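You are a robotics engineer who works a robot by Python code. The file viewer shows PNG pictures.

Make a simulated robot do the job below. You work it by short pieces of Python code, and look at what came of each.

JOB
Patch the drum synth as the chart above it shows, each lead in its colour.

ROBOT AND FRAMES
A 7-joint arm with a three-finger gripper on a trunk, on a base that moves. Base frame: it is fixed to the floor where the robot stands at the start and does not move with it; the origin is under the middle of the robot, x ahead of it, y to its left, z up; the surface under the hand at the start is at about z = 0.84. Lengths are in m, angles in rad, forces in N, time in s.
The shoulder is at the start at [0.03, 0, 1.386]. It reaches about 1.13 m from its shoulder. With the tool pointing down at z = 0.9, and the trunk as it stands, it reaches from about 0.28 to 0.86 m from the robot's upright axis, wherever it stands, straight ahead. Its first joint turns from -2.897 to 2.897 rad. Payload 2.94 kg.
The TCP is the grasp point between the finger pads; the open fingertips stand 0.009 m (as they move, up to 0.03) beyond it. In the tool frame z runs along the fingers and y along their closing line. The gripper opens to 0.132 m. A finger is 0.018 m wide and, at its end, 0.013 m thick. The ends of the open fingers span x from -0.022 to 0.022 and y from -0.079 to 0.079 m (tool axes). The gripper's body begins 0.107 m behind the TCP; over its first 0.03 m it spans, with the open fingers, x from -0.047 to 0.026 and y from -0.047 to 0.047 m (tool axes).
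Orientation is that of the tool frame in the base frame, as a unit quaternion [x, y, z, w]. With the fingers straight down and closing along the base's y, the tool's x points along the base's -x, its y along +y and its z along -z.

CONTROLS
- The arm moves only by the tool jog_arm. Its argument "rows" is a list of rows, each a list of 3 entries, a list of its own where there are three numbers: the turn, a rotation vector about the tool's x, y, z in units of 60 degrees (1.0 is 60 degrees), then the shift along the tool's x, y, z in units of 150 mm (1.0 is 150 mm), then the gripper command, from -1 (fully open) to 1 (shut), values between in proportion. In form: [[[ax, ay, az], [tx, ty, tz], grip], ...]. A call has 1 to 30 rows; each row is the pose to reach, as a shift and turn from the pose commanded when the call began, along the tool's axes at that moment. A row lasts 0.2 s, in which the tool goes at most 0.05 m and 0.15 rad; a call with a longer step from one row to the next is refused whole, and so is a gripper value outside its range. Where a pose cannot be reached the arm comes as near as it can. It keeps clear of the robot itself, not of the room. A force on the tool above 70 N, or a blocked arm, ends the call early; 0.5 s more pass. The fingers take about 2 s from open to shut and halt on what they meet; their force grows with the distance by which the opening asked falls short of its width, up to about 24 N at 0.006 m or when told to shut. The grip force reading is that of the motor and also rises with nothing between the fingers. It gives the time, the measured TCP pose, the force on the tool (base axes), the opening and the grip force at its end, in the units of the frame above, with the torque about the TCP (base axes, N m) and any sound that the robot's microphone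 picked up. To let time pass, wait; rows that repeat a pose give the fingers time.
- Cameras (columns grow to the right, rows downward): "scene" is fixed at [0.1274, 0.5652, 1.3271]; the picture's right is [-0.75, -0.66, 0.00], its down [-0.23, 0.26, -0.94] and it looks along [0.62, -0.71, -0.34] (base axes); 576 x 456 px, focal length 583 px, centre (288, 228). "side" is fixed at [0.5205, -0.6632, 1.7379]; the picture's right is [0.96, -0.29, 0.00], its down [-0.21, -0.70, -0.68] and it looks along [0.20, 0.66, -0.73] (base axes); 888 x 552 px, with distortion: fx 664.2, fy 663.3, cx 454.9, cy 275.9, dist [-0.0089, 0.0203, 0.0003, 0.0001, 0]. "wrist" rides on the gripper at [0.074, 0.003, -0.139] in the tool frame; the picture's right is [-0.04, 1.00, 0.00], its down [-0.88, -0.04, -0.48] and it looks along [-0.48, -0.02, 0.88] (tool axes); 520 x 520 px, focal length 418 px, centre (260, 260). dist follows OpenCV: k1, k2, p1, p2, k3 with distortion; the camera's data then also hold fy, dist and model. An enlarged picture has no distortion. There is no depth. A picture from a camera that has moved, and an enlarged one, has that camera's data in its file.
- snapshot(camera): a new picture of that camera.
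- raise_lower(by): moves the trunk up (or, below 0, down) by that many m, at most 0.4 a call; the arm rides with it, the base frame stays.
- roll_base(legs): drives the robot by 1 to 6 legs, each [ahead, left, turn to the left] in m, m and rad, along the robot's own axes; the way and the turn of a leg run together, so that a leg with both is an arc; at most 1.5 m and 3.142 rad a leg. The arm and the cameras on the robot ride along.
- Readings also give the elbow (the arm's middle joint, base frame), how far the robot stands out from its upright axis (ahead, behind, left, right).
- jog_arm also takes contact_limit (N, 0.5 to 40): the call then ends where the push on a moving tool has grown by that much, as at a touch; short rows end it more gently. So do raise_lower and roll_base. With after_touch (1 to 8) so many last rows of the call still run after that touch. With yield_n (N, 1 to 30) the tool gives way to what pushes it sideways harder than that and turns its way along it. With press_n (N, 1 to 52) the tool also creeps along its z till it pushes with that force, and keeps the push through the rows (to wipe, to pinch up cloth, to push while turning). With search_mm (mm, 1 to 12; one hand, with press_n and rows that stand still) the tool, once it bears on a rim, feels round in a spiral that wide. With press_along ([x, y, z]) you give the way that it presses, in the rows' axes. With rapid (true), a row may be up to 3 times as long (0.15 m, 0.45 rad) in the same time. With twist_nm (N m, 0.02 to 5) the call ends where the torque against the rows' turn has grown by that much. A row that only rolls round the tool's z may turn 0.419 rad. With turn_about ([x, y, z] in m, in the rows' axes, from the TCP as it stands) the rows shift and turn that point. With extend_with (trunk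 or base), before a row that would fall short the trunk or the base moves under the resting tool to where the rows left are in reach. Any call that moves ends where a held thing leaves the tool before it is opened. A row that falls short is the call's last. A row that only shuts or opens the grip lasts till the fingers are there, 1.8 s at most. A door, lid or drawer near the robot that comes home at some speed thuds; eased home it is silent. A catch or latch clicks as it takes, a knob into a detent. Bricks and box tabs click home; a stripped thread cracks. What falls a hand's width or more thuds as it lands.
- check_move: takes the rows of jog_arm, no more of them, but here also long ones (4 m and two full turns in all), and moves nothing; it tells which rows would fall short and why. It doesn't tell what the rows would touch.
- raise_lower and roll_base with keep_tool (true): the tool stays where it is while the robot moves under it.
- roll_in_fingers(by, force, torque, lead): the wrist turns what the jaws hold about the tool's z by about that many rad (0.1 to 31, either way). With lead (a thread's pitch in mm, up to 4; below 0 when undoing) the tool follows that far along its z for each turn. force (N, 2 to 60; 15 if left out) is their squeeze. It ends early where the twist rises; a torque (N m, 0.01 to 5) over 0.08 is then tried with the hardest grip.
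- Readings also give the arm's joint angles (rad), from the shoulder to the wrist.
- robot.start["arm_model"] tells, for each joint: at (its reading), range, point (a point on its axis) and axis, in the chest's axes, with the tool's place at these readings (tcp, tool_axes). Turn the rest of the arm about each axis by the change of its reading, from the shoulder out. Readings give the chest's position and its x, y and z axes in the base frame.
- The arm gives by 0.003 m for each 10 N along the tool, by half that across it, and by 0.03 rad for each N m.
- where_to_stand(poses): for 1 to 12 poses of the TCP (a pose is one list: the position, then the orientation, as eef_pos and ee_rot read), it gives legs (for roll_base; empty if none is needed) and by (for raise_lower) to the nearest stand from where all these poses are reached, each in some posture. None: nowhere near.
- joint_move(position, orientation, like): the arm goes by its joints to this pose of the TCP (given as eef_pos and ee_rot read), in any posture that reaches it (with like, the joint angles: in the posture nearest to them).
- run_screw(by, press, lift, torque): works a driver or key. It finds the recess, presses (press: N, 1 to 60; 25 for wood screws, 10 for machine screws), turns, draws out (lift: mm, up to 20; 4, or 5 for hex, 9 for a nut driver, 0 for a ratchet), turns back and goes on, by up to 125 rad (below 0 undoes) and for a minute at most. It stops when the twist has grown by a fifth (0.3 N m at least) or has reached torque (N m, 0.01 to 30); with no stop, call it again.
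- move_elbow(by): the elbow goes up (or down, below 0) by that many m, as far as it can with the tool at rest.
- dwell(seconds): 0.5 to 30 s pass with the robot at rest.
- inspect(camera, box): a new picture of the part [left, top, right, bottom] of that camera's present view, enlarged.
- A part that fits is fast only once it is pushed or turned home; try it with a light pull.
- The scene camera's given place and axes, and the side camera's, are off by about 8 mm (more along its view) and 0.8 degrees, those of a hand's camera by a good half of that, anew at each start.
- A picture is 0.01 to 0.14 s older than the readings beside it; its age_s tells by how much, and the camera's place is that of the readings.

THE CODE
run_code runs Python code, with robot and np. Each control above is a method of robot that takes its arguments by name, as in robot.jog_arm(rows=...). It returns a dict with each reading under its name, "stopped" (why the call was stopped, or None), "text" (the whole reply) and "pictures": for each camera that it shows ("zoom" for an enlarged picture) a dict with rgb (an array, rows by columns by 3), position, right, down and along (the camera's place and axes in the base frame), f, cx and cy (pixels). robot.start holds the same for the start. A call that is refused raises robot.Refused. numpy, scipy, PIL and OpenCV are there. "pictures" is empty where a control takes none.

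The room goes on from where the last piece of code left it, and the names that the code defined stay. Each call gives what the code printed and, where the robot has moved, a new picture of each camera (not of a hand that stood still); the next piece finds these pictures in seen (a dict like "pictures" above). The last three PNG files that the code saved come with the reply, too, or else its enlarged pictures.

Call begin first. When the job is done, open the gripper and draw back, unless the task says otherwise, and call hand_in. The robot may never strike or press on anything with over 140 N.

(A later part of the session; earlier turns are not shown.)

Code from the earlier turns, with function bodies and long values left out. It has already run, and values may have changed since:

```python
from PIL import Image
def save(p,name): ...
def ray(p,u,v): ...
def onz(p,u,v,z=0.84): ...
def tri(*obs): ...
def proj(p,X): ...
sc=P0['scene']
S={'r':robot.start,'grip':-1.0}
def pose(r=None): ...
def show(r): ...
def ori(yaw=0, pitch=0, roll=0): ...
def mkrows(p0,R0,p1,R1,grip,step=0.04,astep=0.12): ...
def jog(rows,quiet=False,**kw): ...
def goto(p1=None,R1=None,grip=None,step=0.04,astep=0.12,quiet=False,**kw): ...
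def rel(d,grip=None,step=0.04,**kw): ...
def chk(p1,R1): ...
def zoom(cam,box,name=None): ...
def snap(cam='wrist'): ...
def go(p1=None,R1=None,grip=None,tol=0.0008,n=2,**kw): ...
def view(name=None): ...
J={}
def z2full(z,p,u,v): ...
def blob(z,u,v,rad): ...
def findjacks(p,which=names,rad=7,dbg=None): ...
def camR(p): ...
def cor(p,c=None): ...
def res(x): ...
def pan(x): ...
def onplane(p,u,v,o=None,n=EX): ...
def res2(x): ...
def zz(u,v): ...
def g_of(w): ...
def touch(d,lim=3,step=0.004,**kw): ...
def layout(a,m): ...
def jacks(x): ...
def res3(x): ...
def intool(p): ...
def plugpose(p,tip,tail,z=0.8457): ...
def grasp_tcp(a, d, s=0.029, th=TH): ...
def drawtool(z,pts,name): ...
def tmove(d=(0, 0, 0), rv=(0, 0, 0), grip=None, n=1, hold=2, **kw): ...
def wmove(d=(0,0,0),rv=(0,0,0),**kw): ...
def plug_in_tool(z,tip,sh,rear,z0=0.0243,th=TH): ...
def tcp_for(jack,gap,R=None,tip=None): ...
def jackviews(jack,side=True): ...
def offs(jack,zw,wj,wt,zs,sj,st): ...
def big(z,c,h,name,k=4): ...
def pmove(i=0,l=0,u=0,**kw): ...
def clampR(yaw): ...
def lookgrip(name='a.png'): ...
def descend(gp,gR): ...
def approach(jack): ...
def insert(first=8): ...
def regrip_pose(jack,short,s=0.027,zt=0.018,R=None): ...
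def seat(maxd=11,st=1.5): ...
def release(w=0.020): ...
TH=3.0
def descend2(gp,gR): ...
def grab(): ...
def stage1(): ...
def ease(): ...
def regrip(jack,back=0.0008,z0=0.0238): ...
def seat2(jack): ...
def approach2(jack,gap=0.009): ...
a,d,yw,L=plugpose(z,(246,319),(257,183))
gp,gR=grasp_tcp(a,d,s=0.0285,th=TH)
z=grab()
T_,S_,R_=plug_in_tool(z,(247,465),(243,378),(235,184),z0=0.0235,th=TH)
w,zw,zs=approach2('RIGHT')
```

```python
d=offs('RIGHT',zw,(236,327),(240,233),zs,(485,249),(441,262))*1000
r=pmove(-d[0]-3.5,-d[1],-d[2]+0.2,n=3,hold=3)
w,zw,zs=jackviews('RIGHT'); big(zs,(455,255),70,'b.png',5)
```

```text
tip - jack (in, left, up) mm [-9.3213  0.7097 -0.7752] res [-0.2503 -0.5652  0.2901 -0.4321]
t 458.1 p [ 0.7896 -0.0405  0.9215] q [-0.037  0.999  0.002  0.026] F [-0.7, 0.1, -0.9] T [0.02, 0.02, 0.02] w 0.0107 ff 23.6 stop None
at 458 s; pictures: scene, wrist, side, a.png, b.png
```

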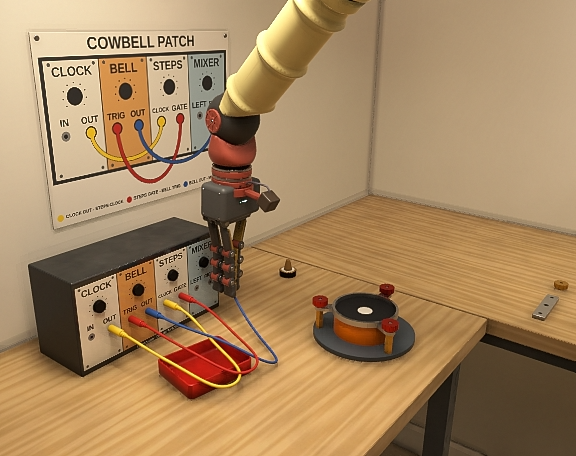

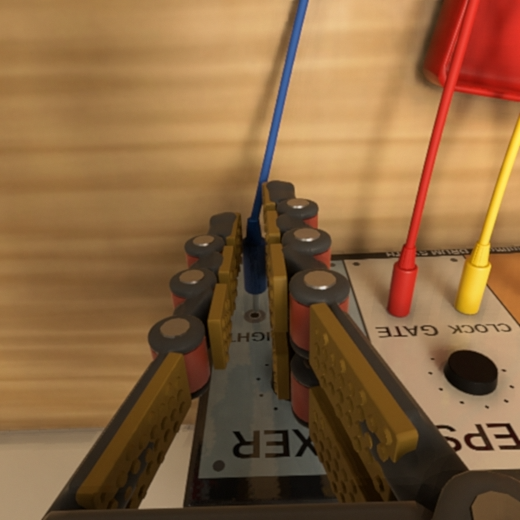

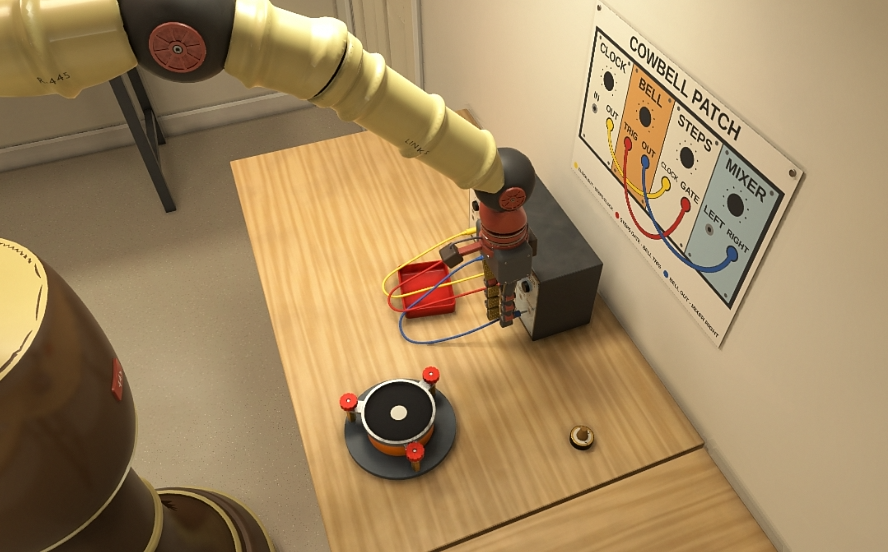

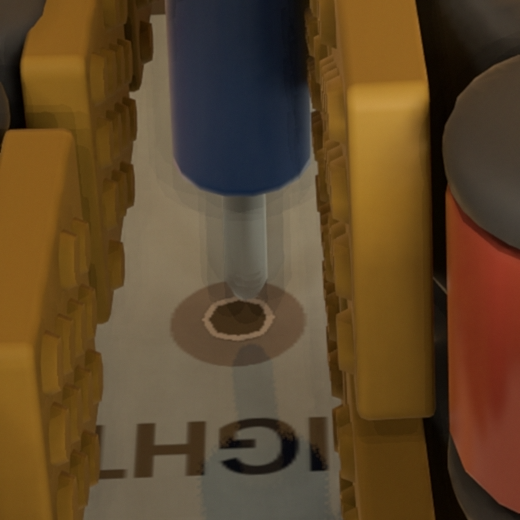

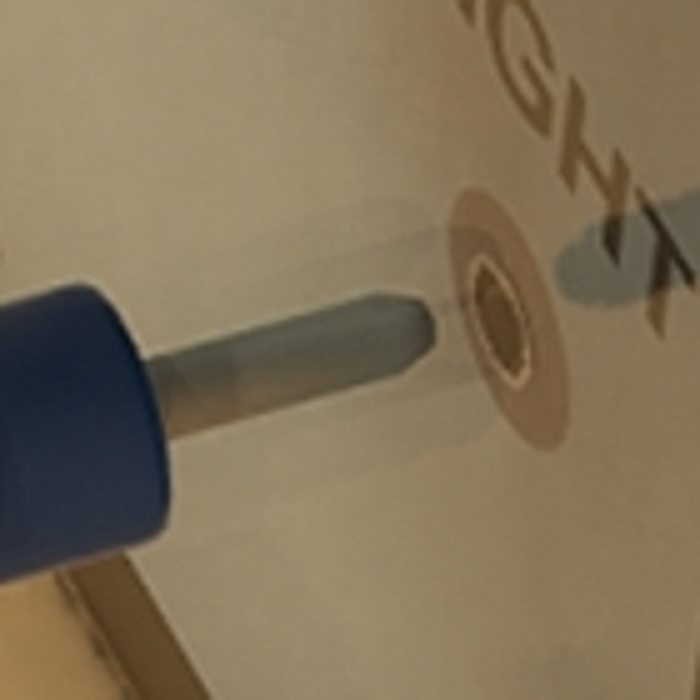

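```python
d=offs('RIGHT',zw,(239,318),(247,281),zs,(385+501/5,185+319/5),(385+398/5,185+333/5))*1000
r=pmove(1.2,-d[1],-d[2],n=1,hold=2)
ok=stage1()
if ok: regrip('RIGHT',back=-0.002,z0=0.0235)
else: jackviews('RIGHT')
```

```text
tip - jack (in, left, up) mm [-4.1585  0.7758  0.1911] res [-0.3059 -0.6976  0.3584 -0.5321]
t 458.8 p [ 0.7886 -0.0412  0.9228] q [-0.037  0.999  0.002  0.026] F [0.3, 0.2, -0.5] T [0.0, -0.01, -0.04] w 0.0107 ff 23.9 stop None
t 461.0 p [ 0.7948 -0.0406  0.9219] q [-0.037  0.999  0.002  0.023] F [-2.8, -0.5, 1.1] T [0.02, 0.03, 0.01] w 0.0107 ff 23.1 stop None
t 461.9 p [ 0.7982 -0.0404  0.9221] q [-0.036  0.999  0.002  0.023] F [-2.6, -0.8, 0.8] T [-0.03, 0.01, -0.01] w 0.0107 ff 23.6 stop None
t 462.8 p [ 0.7995 -0.0409  0.9217] q [-0.036  0.999  0.001  0.023] F [-4.5, -1.4, 0.5] T [-0.01, 0.08, -0.02] w 0.0107 ff 24.2 stop None
t 463.7 p [ 0.8003 -0.0409  0.9212] q [-0.036  0.999  0.     0.022] F [-7.8, -1.7, 1.0] T [-0.03, 0.11, -0.03] w 0.0107 ff 24.4 stop None
t 466.4 p [ 0.8002 -0.0409  0.9209] q [-0.037  0.999  0.001  0.024] F [2.5, 0.9, 0.0] T [0.03, -0.04, 0.03] w 0.0107 ff 24.1 stop None
t 468.0 p [ 0.7996 -0.0401  0.9218] q [-0.037  0.999  0.001  0.024] F [-0.1, -0.1, -0.7] T [0.01, 0.0, 0.02] w 0.0176 ff 0.1 stop None
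t 469.6 p [ 0.7997 -0.0407  0.9153] q [-0.036  0.996  0.003  0.086] F [-0.8, -0.2, -0.4] T [-0.03, 0.01, -0.03] w 0.0176 ff 0.1 stop None
at 470 s; pictures: scene, wrist, side, a.png, b.png
```

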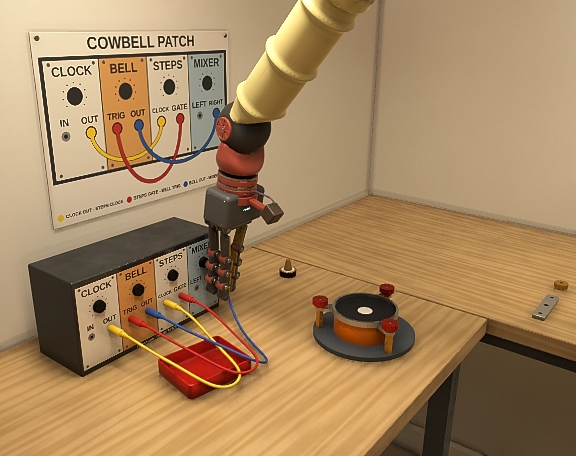

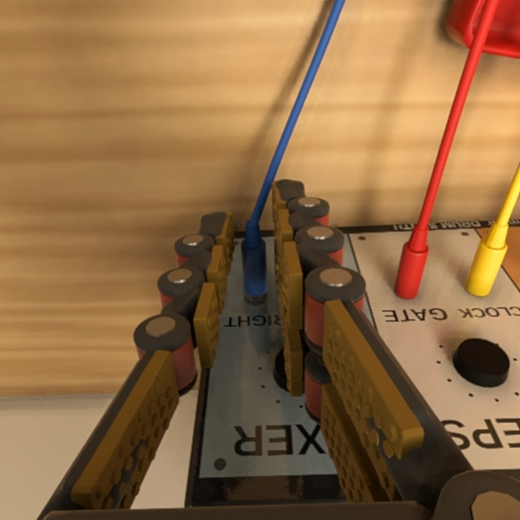

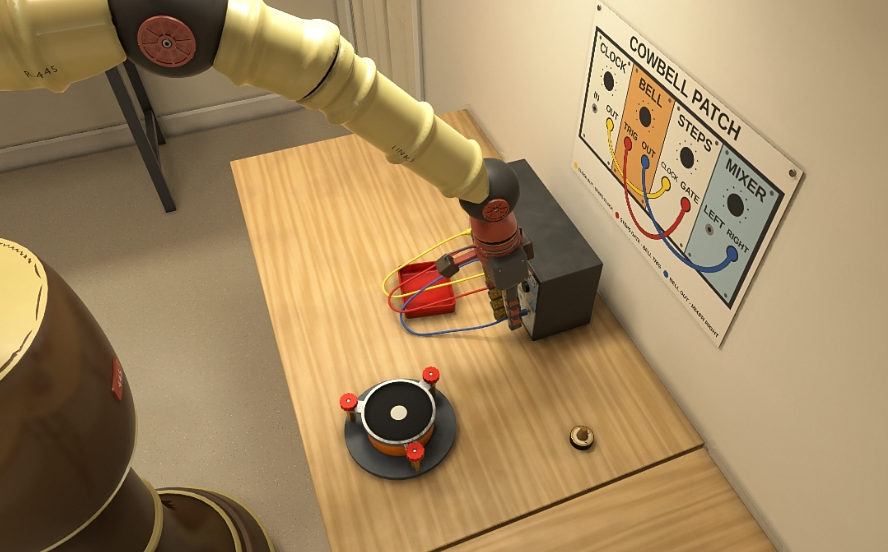

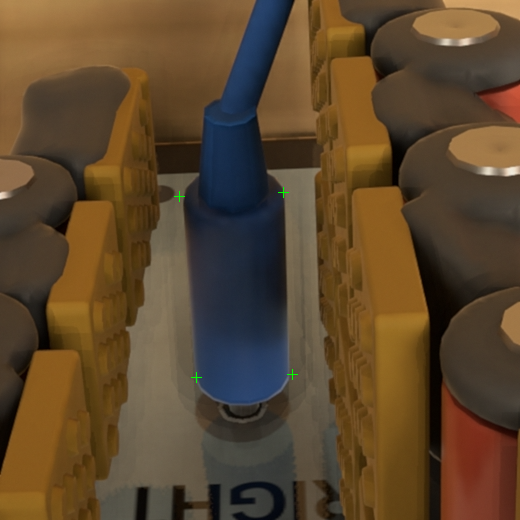

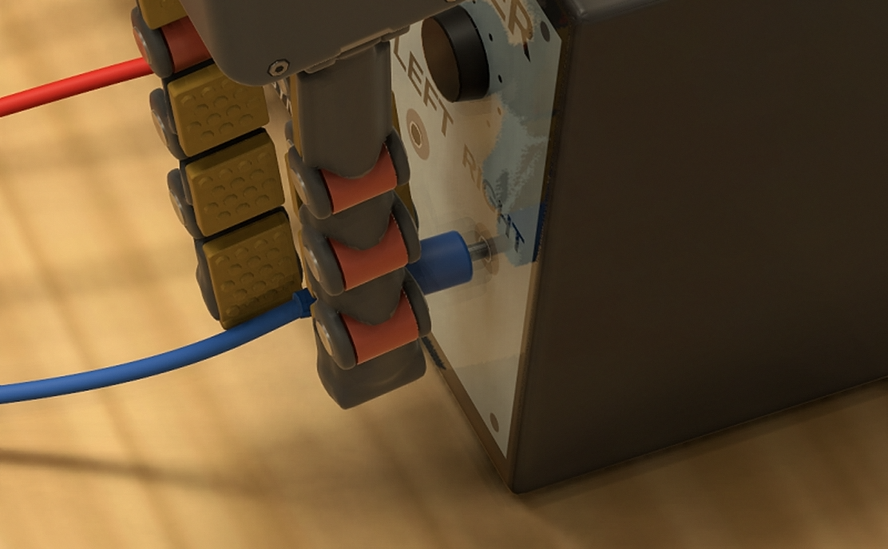

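```python
r=pmove(0.8,0.2,0.3,hold=1)
w,zw,zs=seat2('RIGHT')
```

```text
t 470.1 p [ 0.7996 -0.0407  0.9154] q [-0.036  0.996  0.003  0.086] F [0.2, -0.8, 0.6] T [-0.03, 0.01, -0.04] w 0.0176 ff 0.0 stop None
t 471.9 p [ 0.7994 -0.0402  0.9155] q [-0.036  0.996  0.002  0.085] F [-2.0, 0.1, 0.4] T [-0.02, 0.04, 0.0] w 0.0108 ff 23.8 stop None
t 472.8 p [ 0.7994 -0.0402  0.9156] q [-0.037  0.996  0.003  0.084] F [-5.5, -0.6, 0.7] T [0.01, 0.04, 0.03] w 0.0108 ff 24.3 stop None
t 473.7 p [ 0.7998 -0.0404  0.9155] q [-0.037  0.996  0.003  0.083] F [-9.0, 0.0, 1.4] T [-0.02, 0.08, -0.01] w 0.0108 ff 24.0 stop None
t 474.6 p [ 0.8001 -0.0405  0.9149] q [-0.037  0.996  0.003  0.082] F [-10.6, 0.4, 2.0] T [0.03, 0.1, 0.0] w 0.0108 ff 24.3 stop None
t 475.5 p [ 0.8008 -0.0418  0.9151] q [-0.037  0.996  0.003  0.081] F [-11.4, -0.1, 2.7] T [-0.01, 0.13, 0.0] w 0.0108 ff 24.2 stop None
t 476.4 p [ 0.8039 -0.0403  0.9151] q [-0.037  0.996  0.003  0.081] F [-9.7, -0.3, 1.9] T [0.02, 0.15, 0.01] w 0.0108 ff 23.8 stop None
   >> heard: snap
t 477.1 p [ 0.804  -0.0403  0.9151] q [-0.037  0.996  0.003  0.081] F [-9.7, -0.7, 0.7] T [0.04, 0.12, 0.02] w 0.0108 ff 23.9 stop None
pushed 7.5 snapped True
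t 478.2 p [ 0.8044 -0.0401  0.9146] q [-0.037  0.996  0.003  0.081] F [-9.7, -1.8, 0.6] T [0.01, 0.15, 0.04] w 0.0108 ff 24.3 stop None
t 479.3 p [ 0.8044 -0.0401  0.9147] q [-0.035  0.996  0.004  0.079] F [-13.1, -0.9, 3.3] T [0.0, 0.17, 0.03] w 0.0108 ff 24.3 stop None
at 479 s; pictures: scene, wrist, side, a.png, b.png
```

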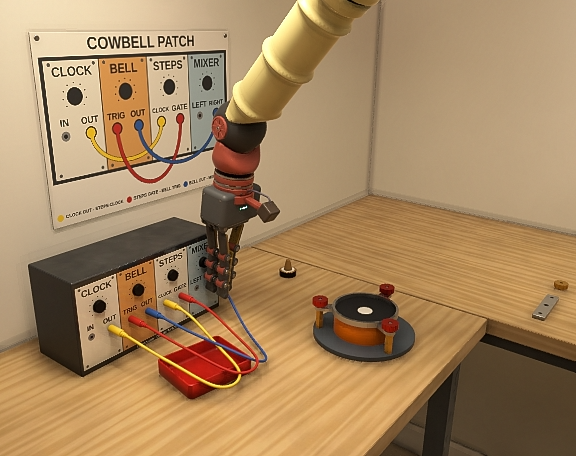

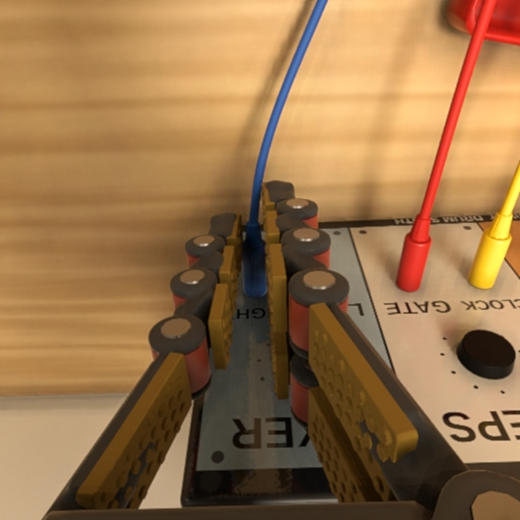

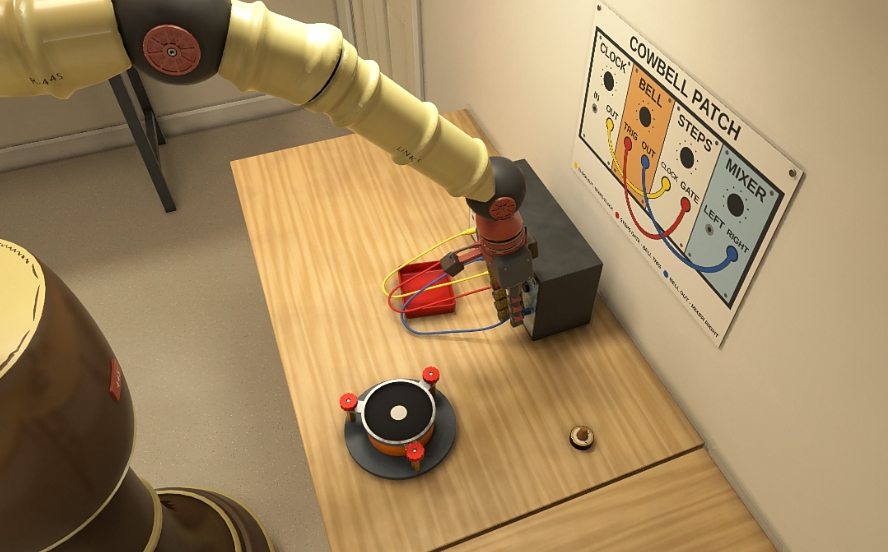

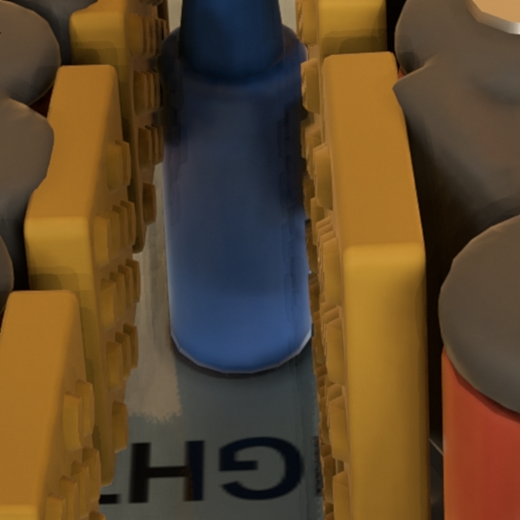

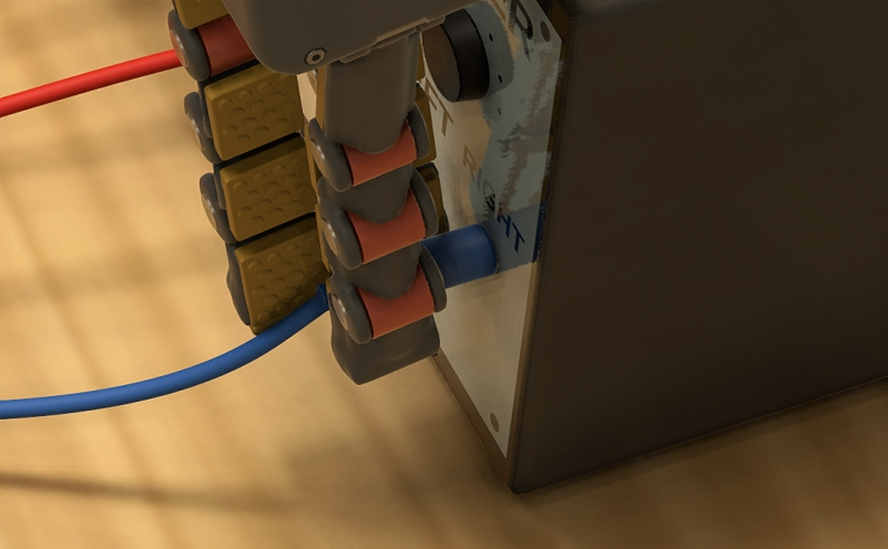

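```python
release(0.020)
r=goto([0.68,0.07,1.06],ori(pitch=5),grip=-1)
r=robot.dwell(seconds=10); S['r']=r; show(r)
w=view(); u,v=proj(cor(w),(J['COUT']+J['RIGHT'])/2)
z=zoom('wrist',[u-130,v-170,u+130,v+90],'a.png')
zs=zoom('side',[430,205,590,335],'b.png')
zc=zoom('scene',[60,225,290,407],'c.png')
```

```text
t 482.0 p [ 0.8043 -0.0401  0.9147] q [-0.036  0.996  0.002  0.084] F [0.5, -2.0, 0.7] T [-0.02, 0.12, -0.07] w 0.0108 ff 23.6 stop None
t 483.6 p [ 0.8057 -0.0387  0.9159] q [-0.037  0.996  0.005  0.086] F [-0.2, -0.2, -0.3] T [0.01, 0.02, -0.02] w 0.0201 ff 0.0 stop None
t 484.8 p [ 0.8012 -0.0415  0.9479] q [-0.037  0.996  0.005  0.086] F [-1.1, 0.5, 1.4] T [0.0, 0.03, -0.01] w 0.0201 ff 0.1 stop None
t 486.0 p [ 0.7622 -0.0416  0.9956] q [-0.037  0.996  0.006  0.086] F [-0.1, 0.1, 0.1] T [-0.03, 0.01, -0.02] w 0.0201 ff 0.0 stop None
t 488.2 p [0.6809 0.0695 1.0612] q [-0.002  0.999 -0.006  0.043] F [0.8, -0.7, -0.1] T [-0.01, -0.01, 0.0] w 0.1316 ff 0.1 stop None
t 498.2 p [0.681  0.0694 1.0612] q [-0.002  0.999 -0.006  0.043] F [0.4, -0.7, -1.6] T [-0.02, -0.02, 0.03] w 0.1316 ff 0.0 stop None
at 498 s; pictures: scene, wrist, side, a.png, b.png, c.png
```

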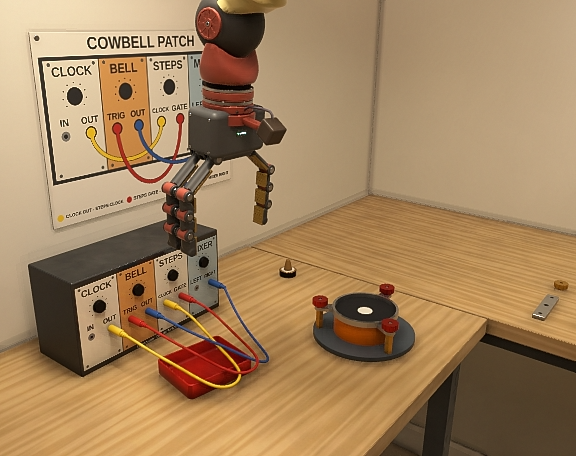

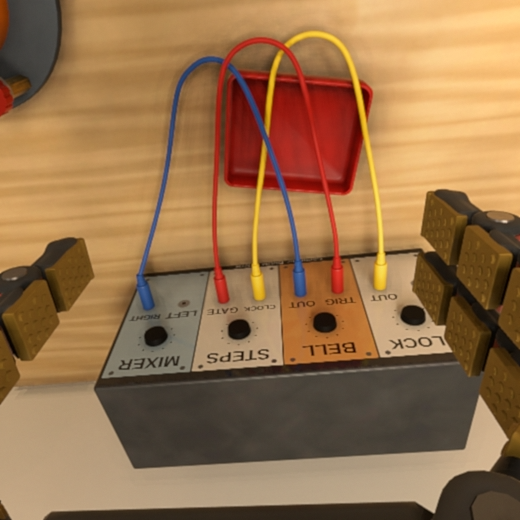

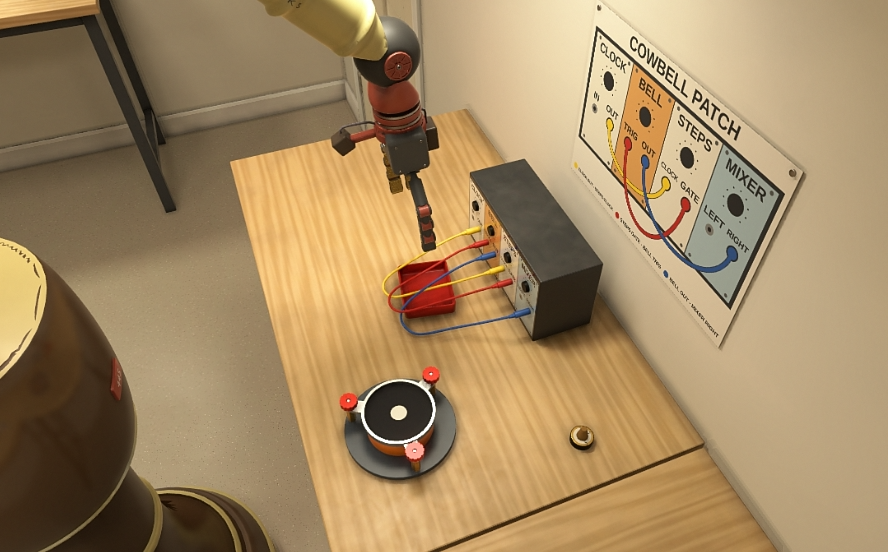

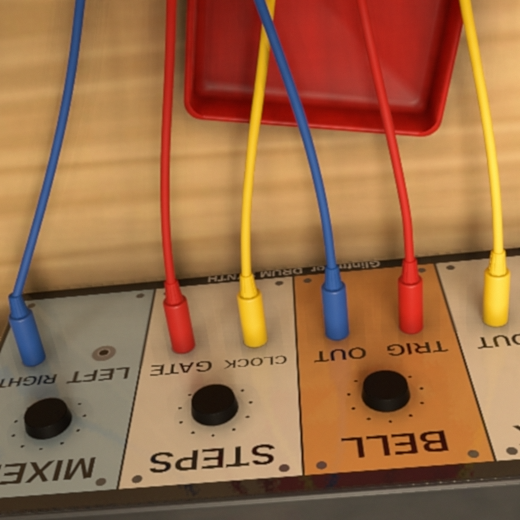

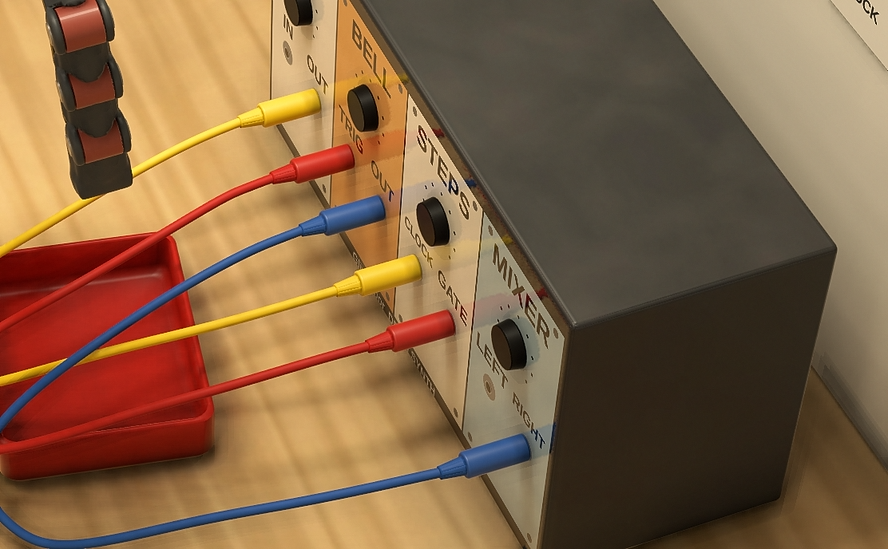

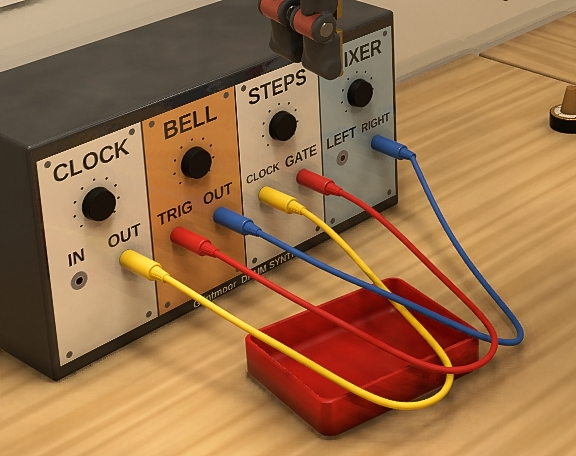

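```python
r=goto([0.52,-0.12,1.18],ori(),grip=-1)
r=robot.dwell(seconds=3); S['r']=r; show(r)
s1=snap('scene')
Image.fromarray(np.hstack([np.asarray(sc['rgb']),np.asarray(s1['rgb'])]).astype(np.uint8)).save('a.png')
zs=zoom('side',[440,212,560,330],'b.png')
zc=zoom('scene',[20,20,290,400],'c.png')
```

```text
t 500.8 p [ 0.5172 -0.1203  1.1791] q [ 0.001  1.     0.003 -0.001] F [1.3, 1.2, -0.3] T [-0.02, 0.0, 0.03] w 0.1316 ff 0.0 stop None
t 503.8 p [ 0.5173 -0.1202  1.1793] q [ 0.001  1.     0.003 -0.001] F [-0.3, 0.2, 0.3] T [0.02, 0.02, 0.02] w 0.1316 ff 0.0 stop None
at 504 s; pictures: scene, wrist, side, a.png, b.png, c.png
```

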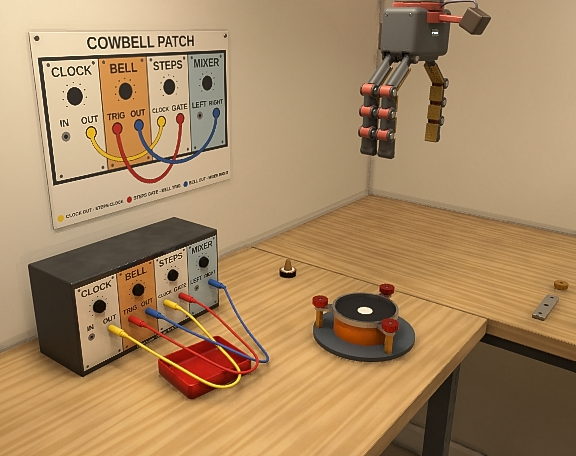

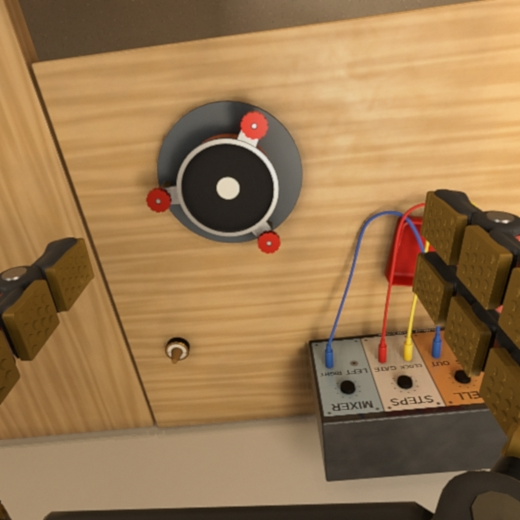

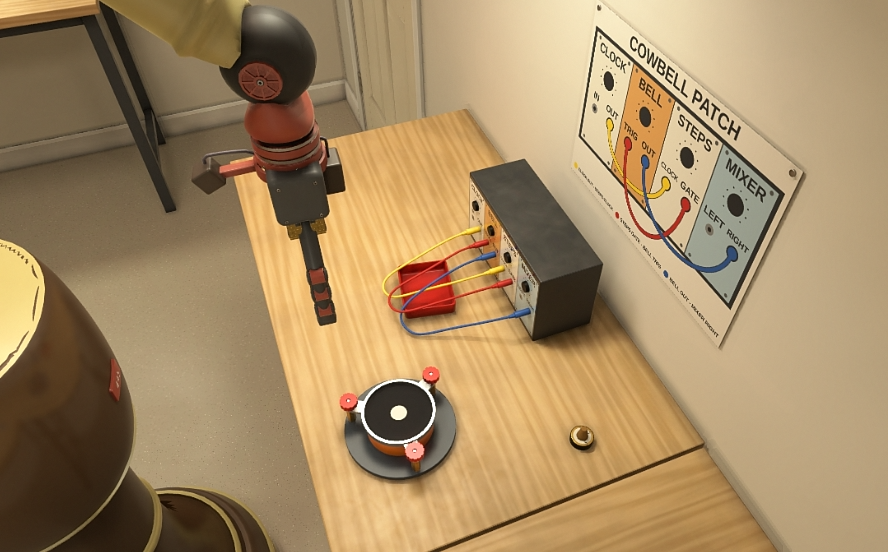

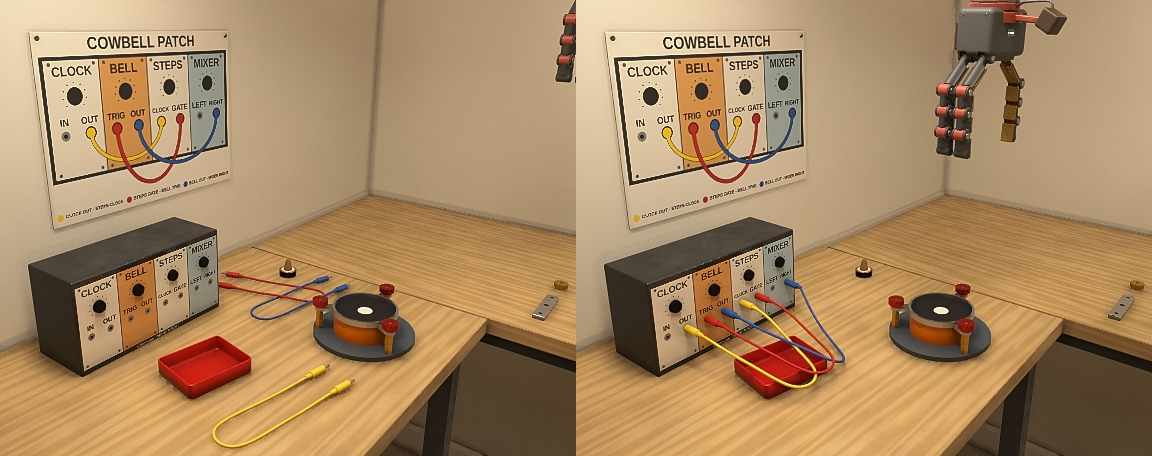

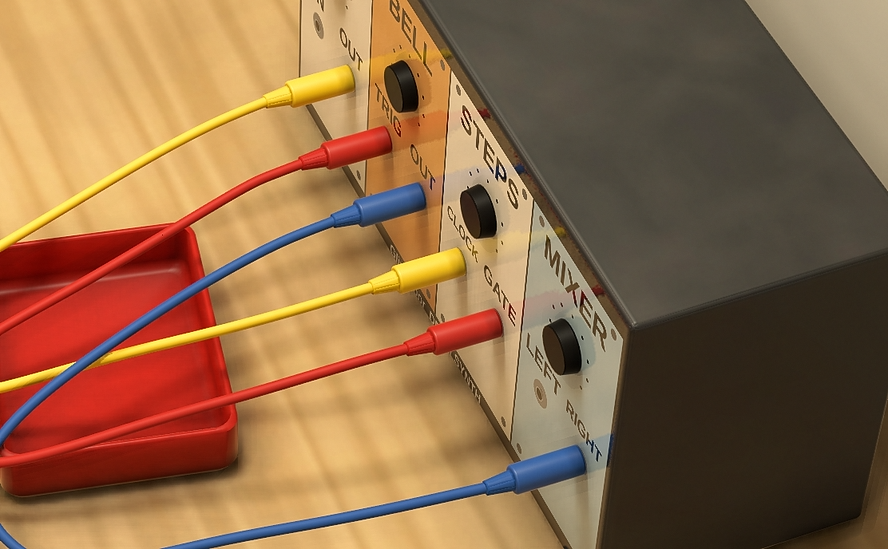

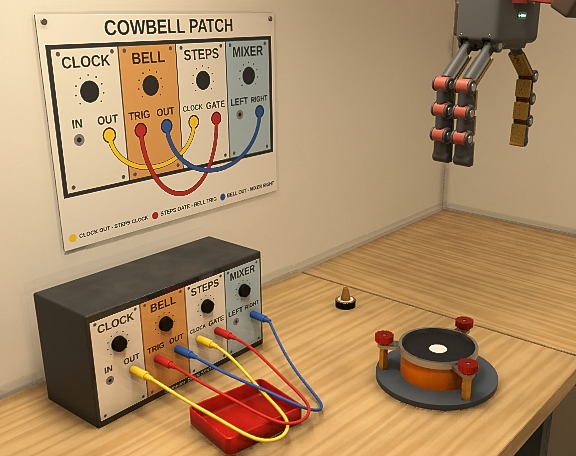

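Request:
hand_in()

```text
Handed in.
```

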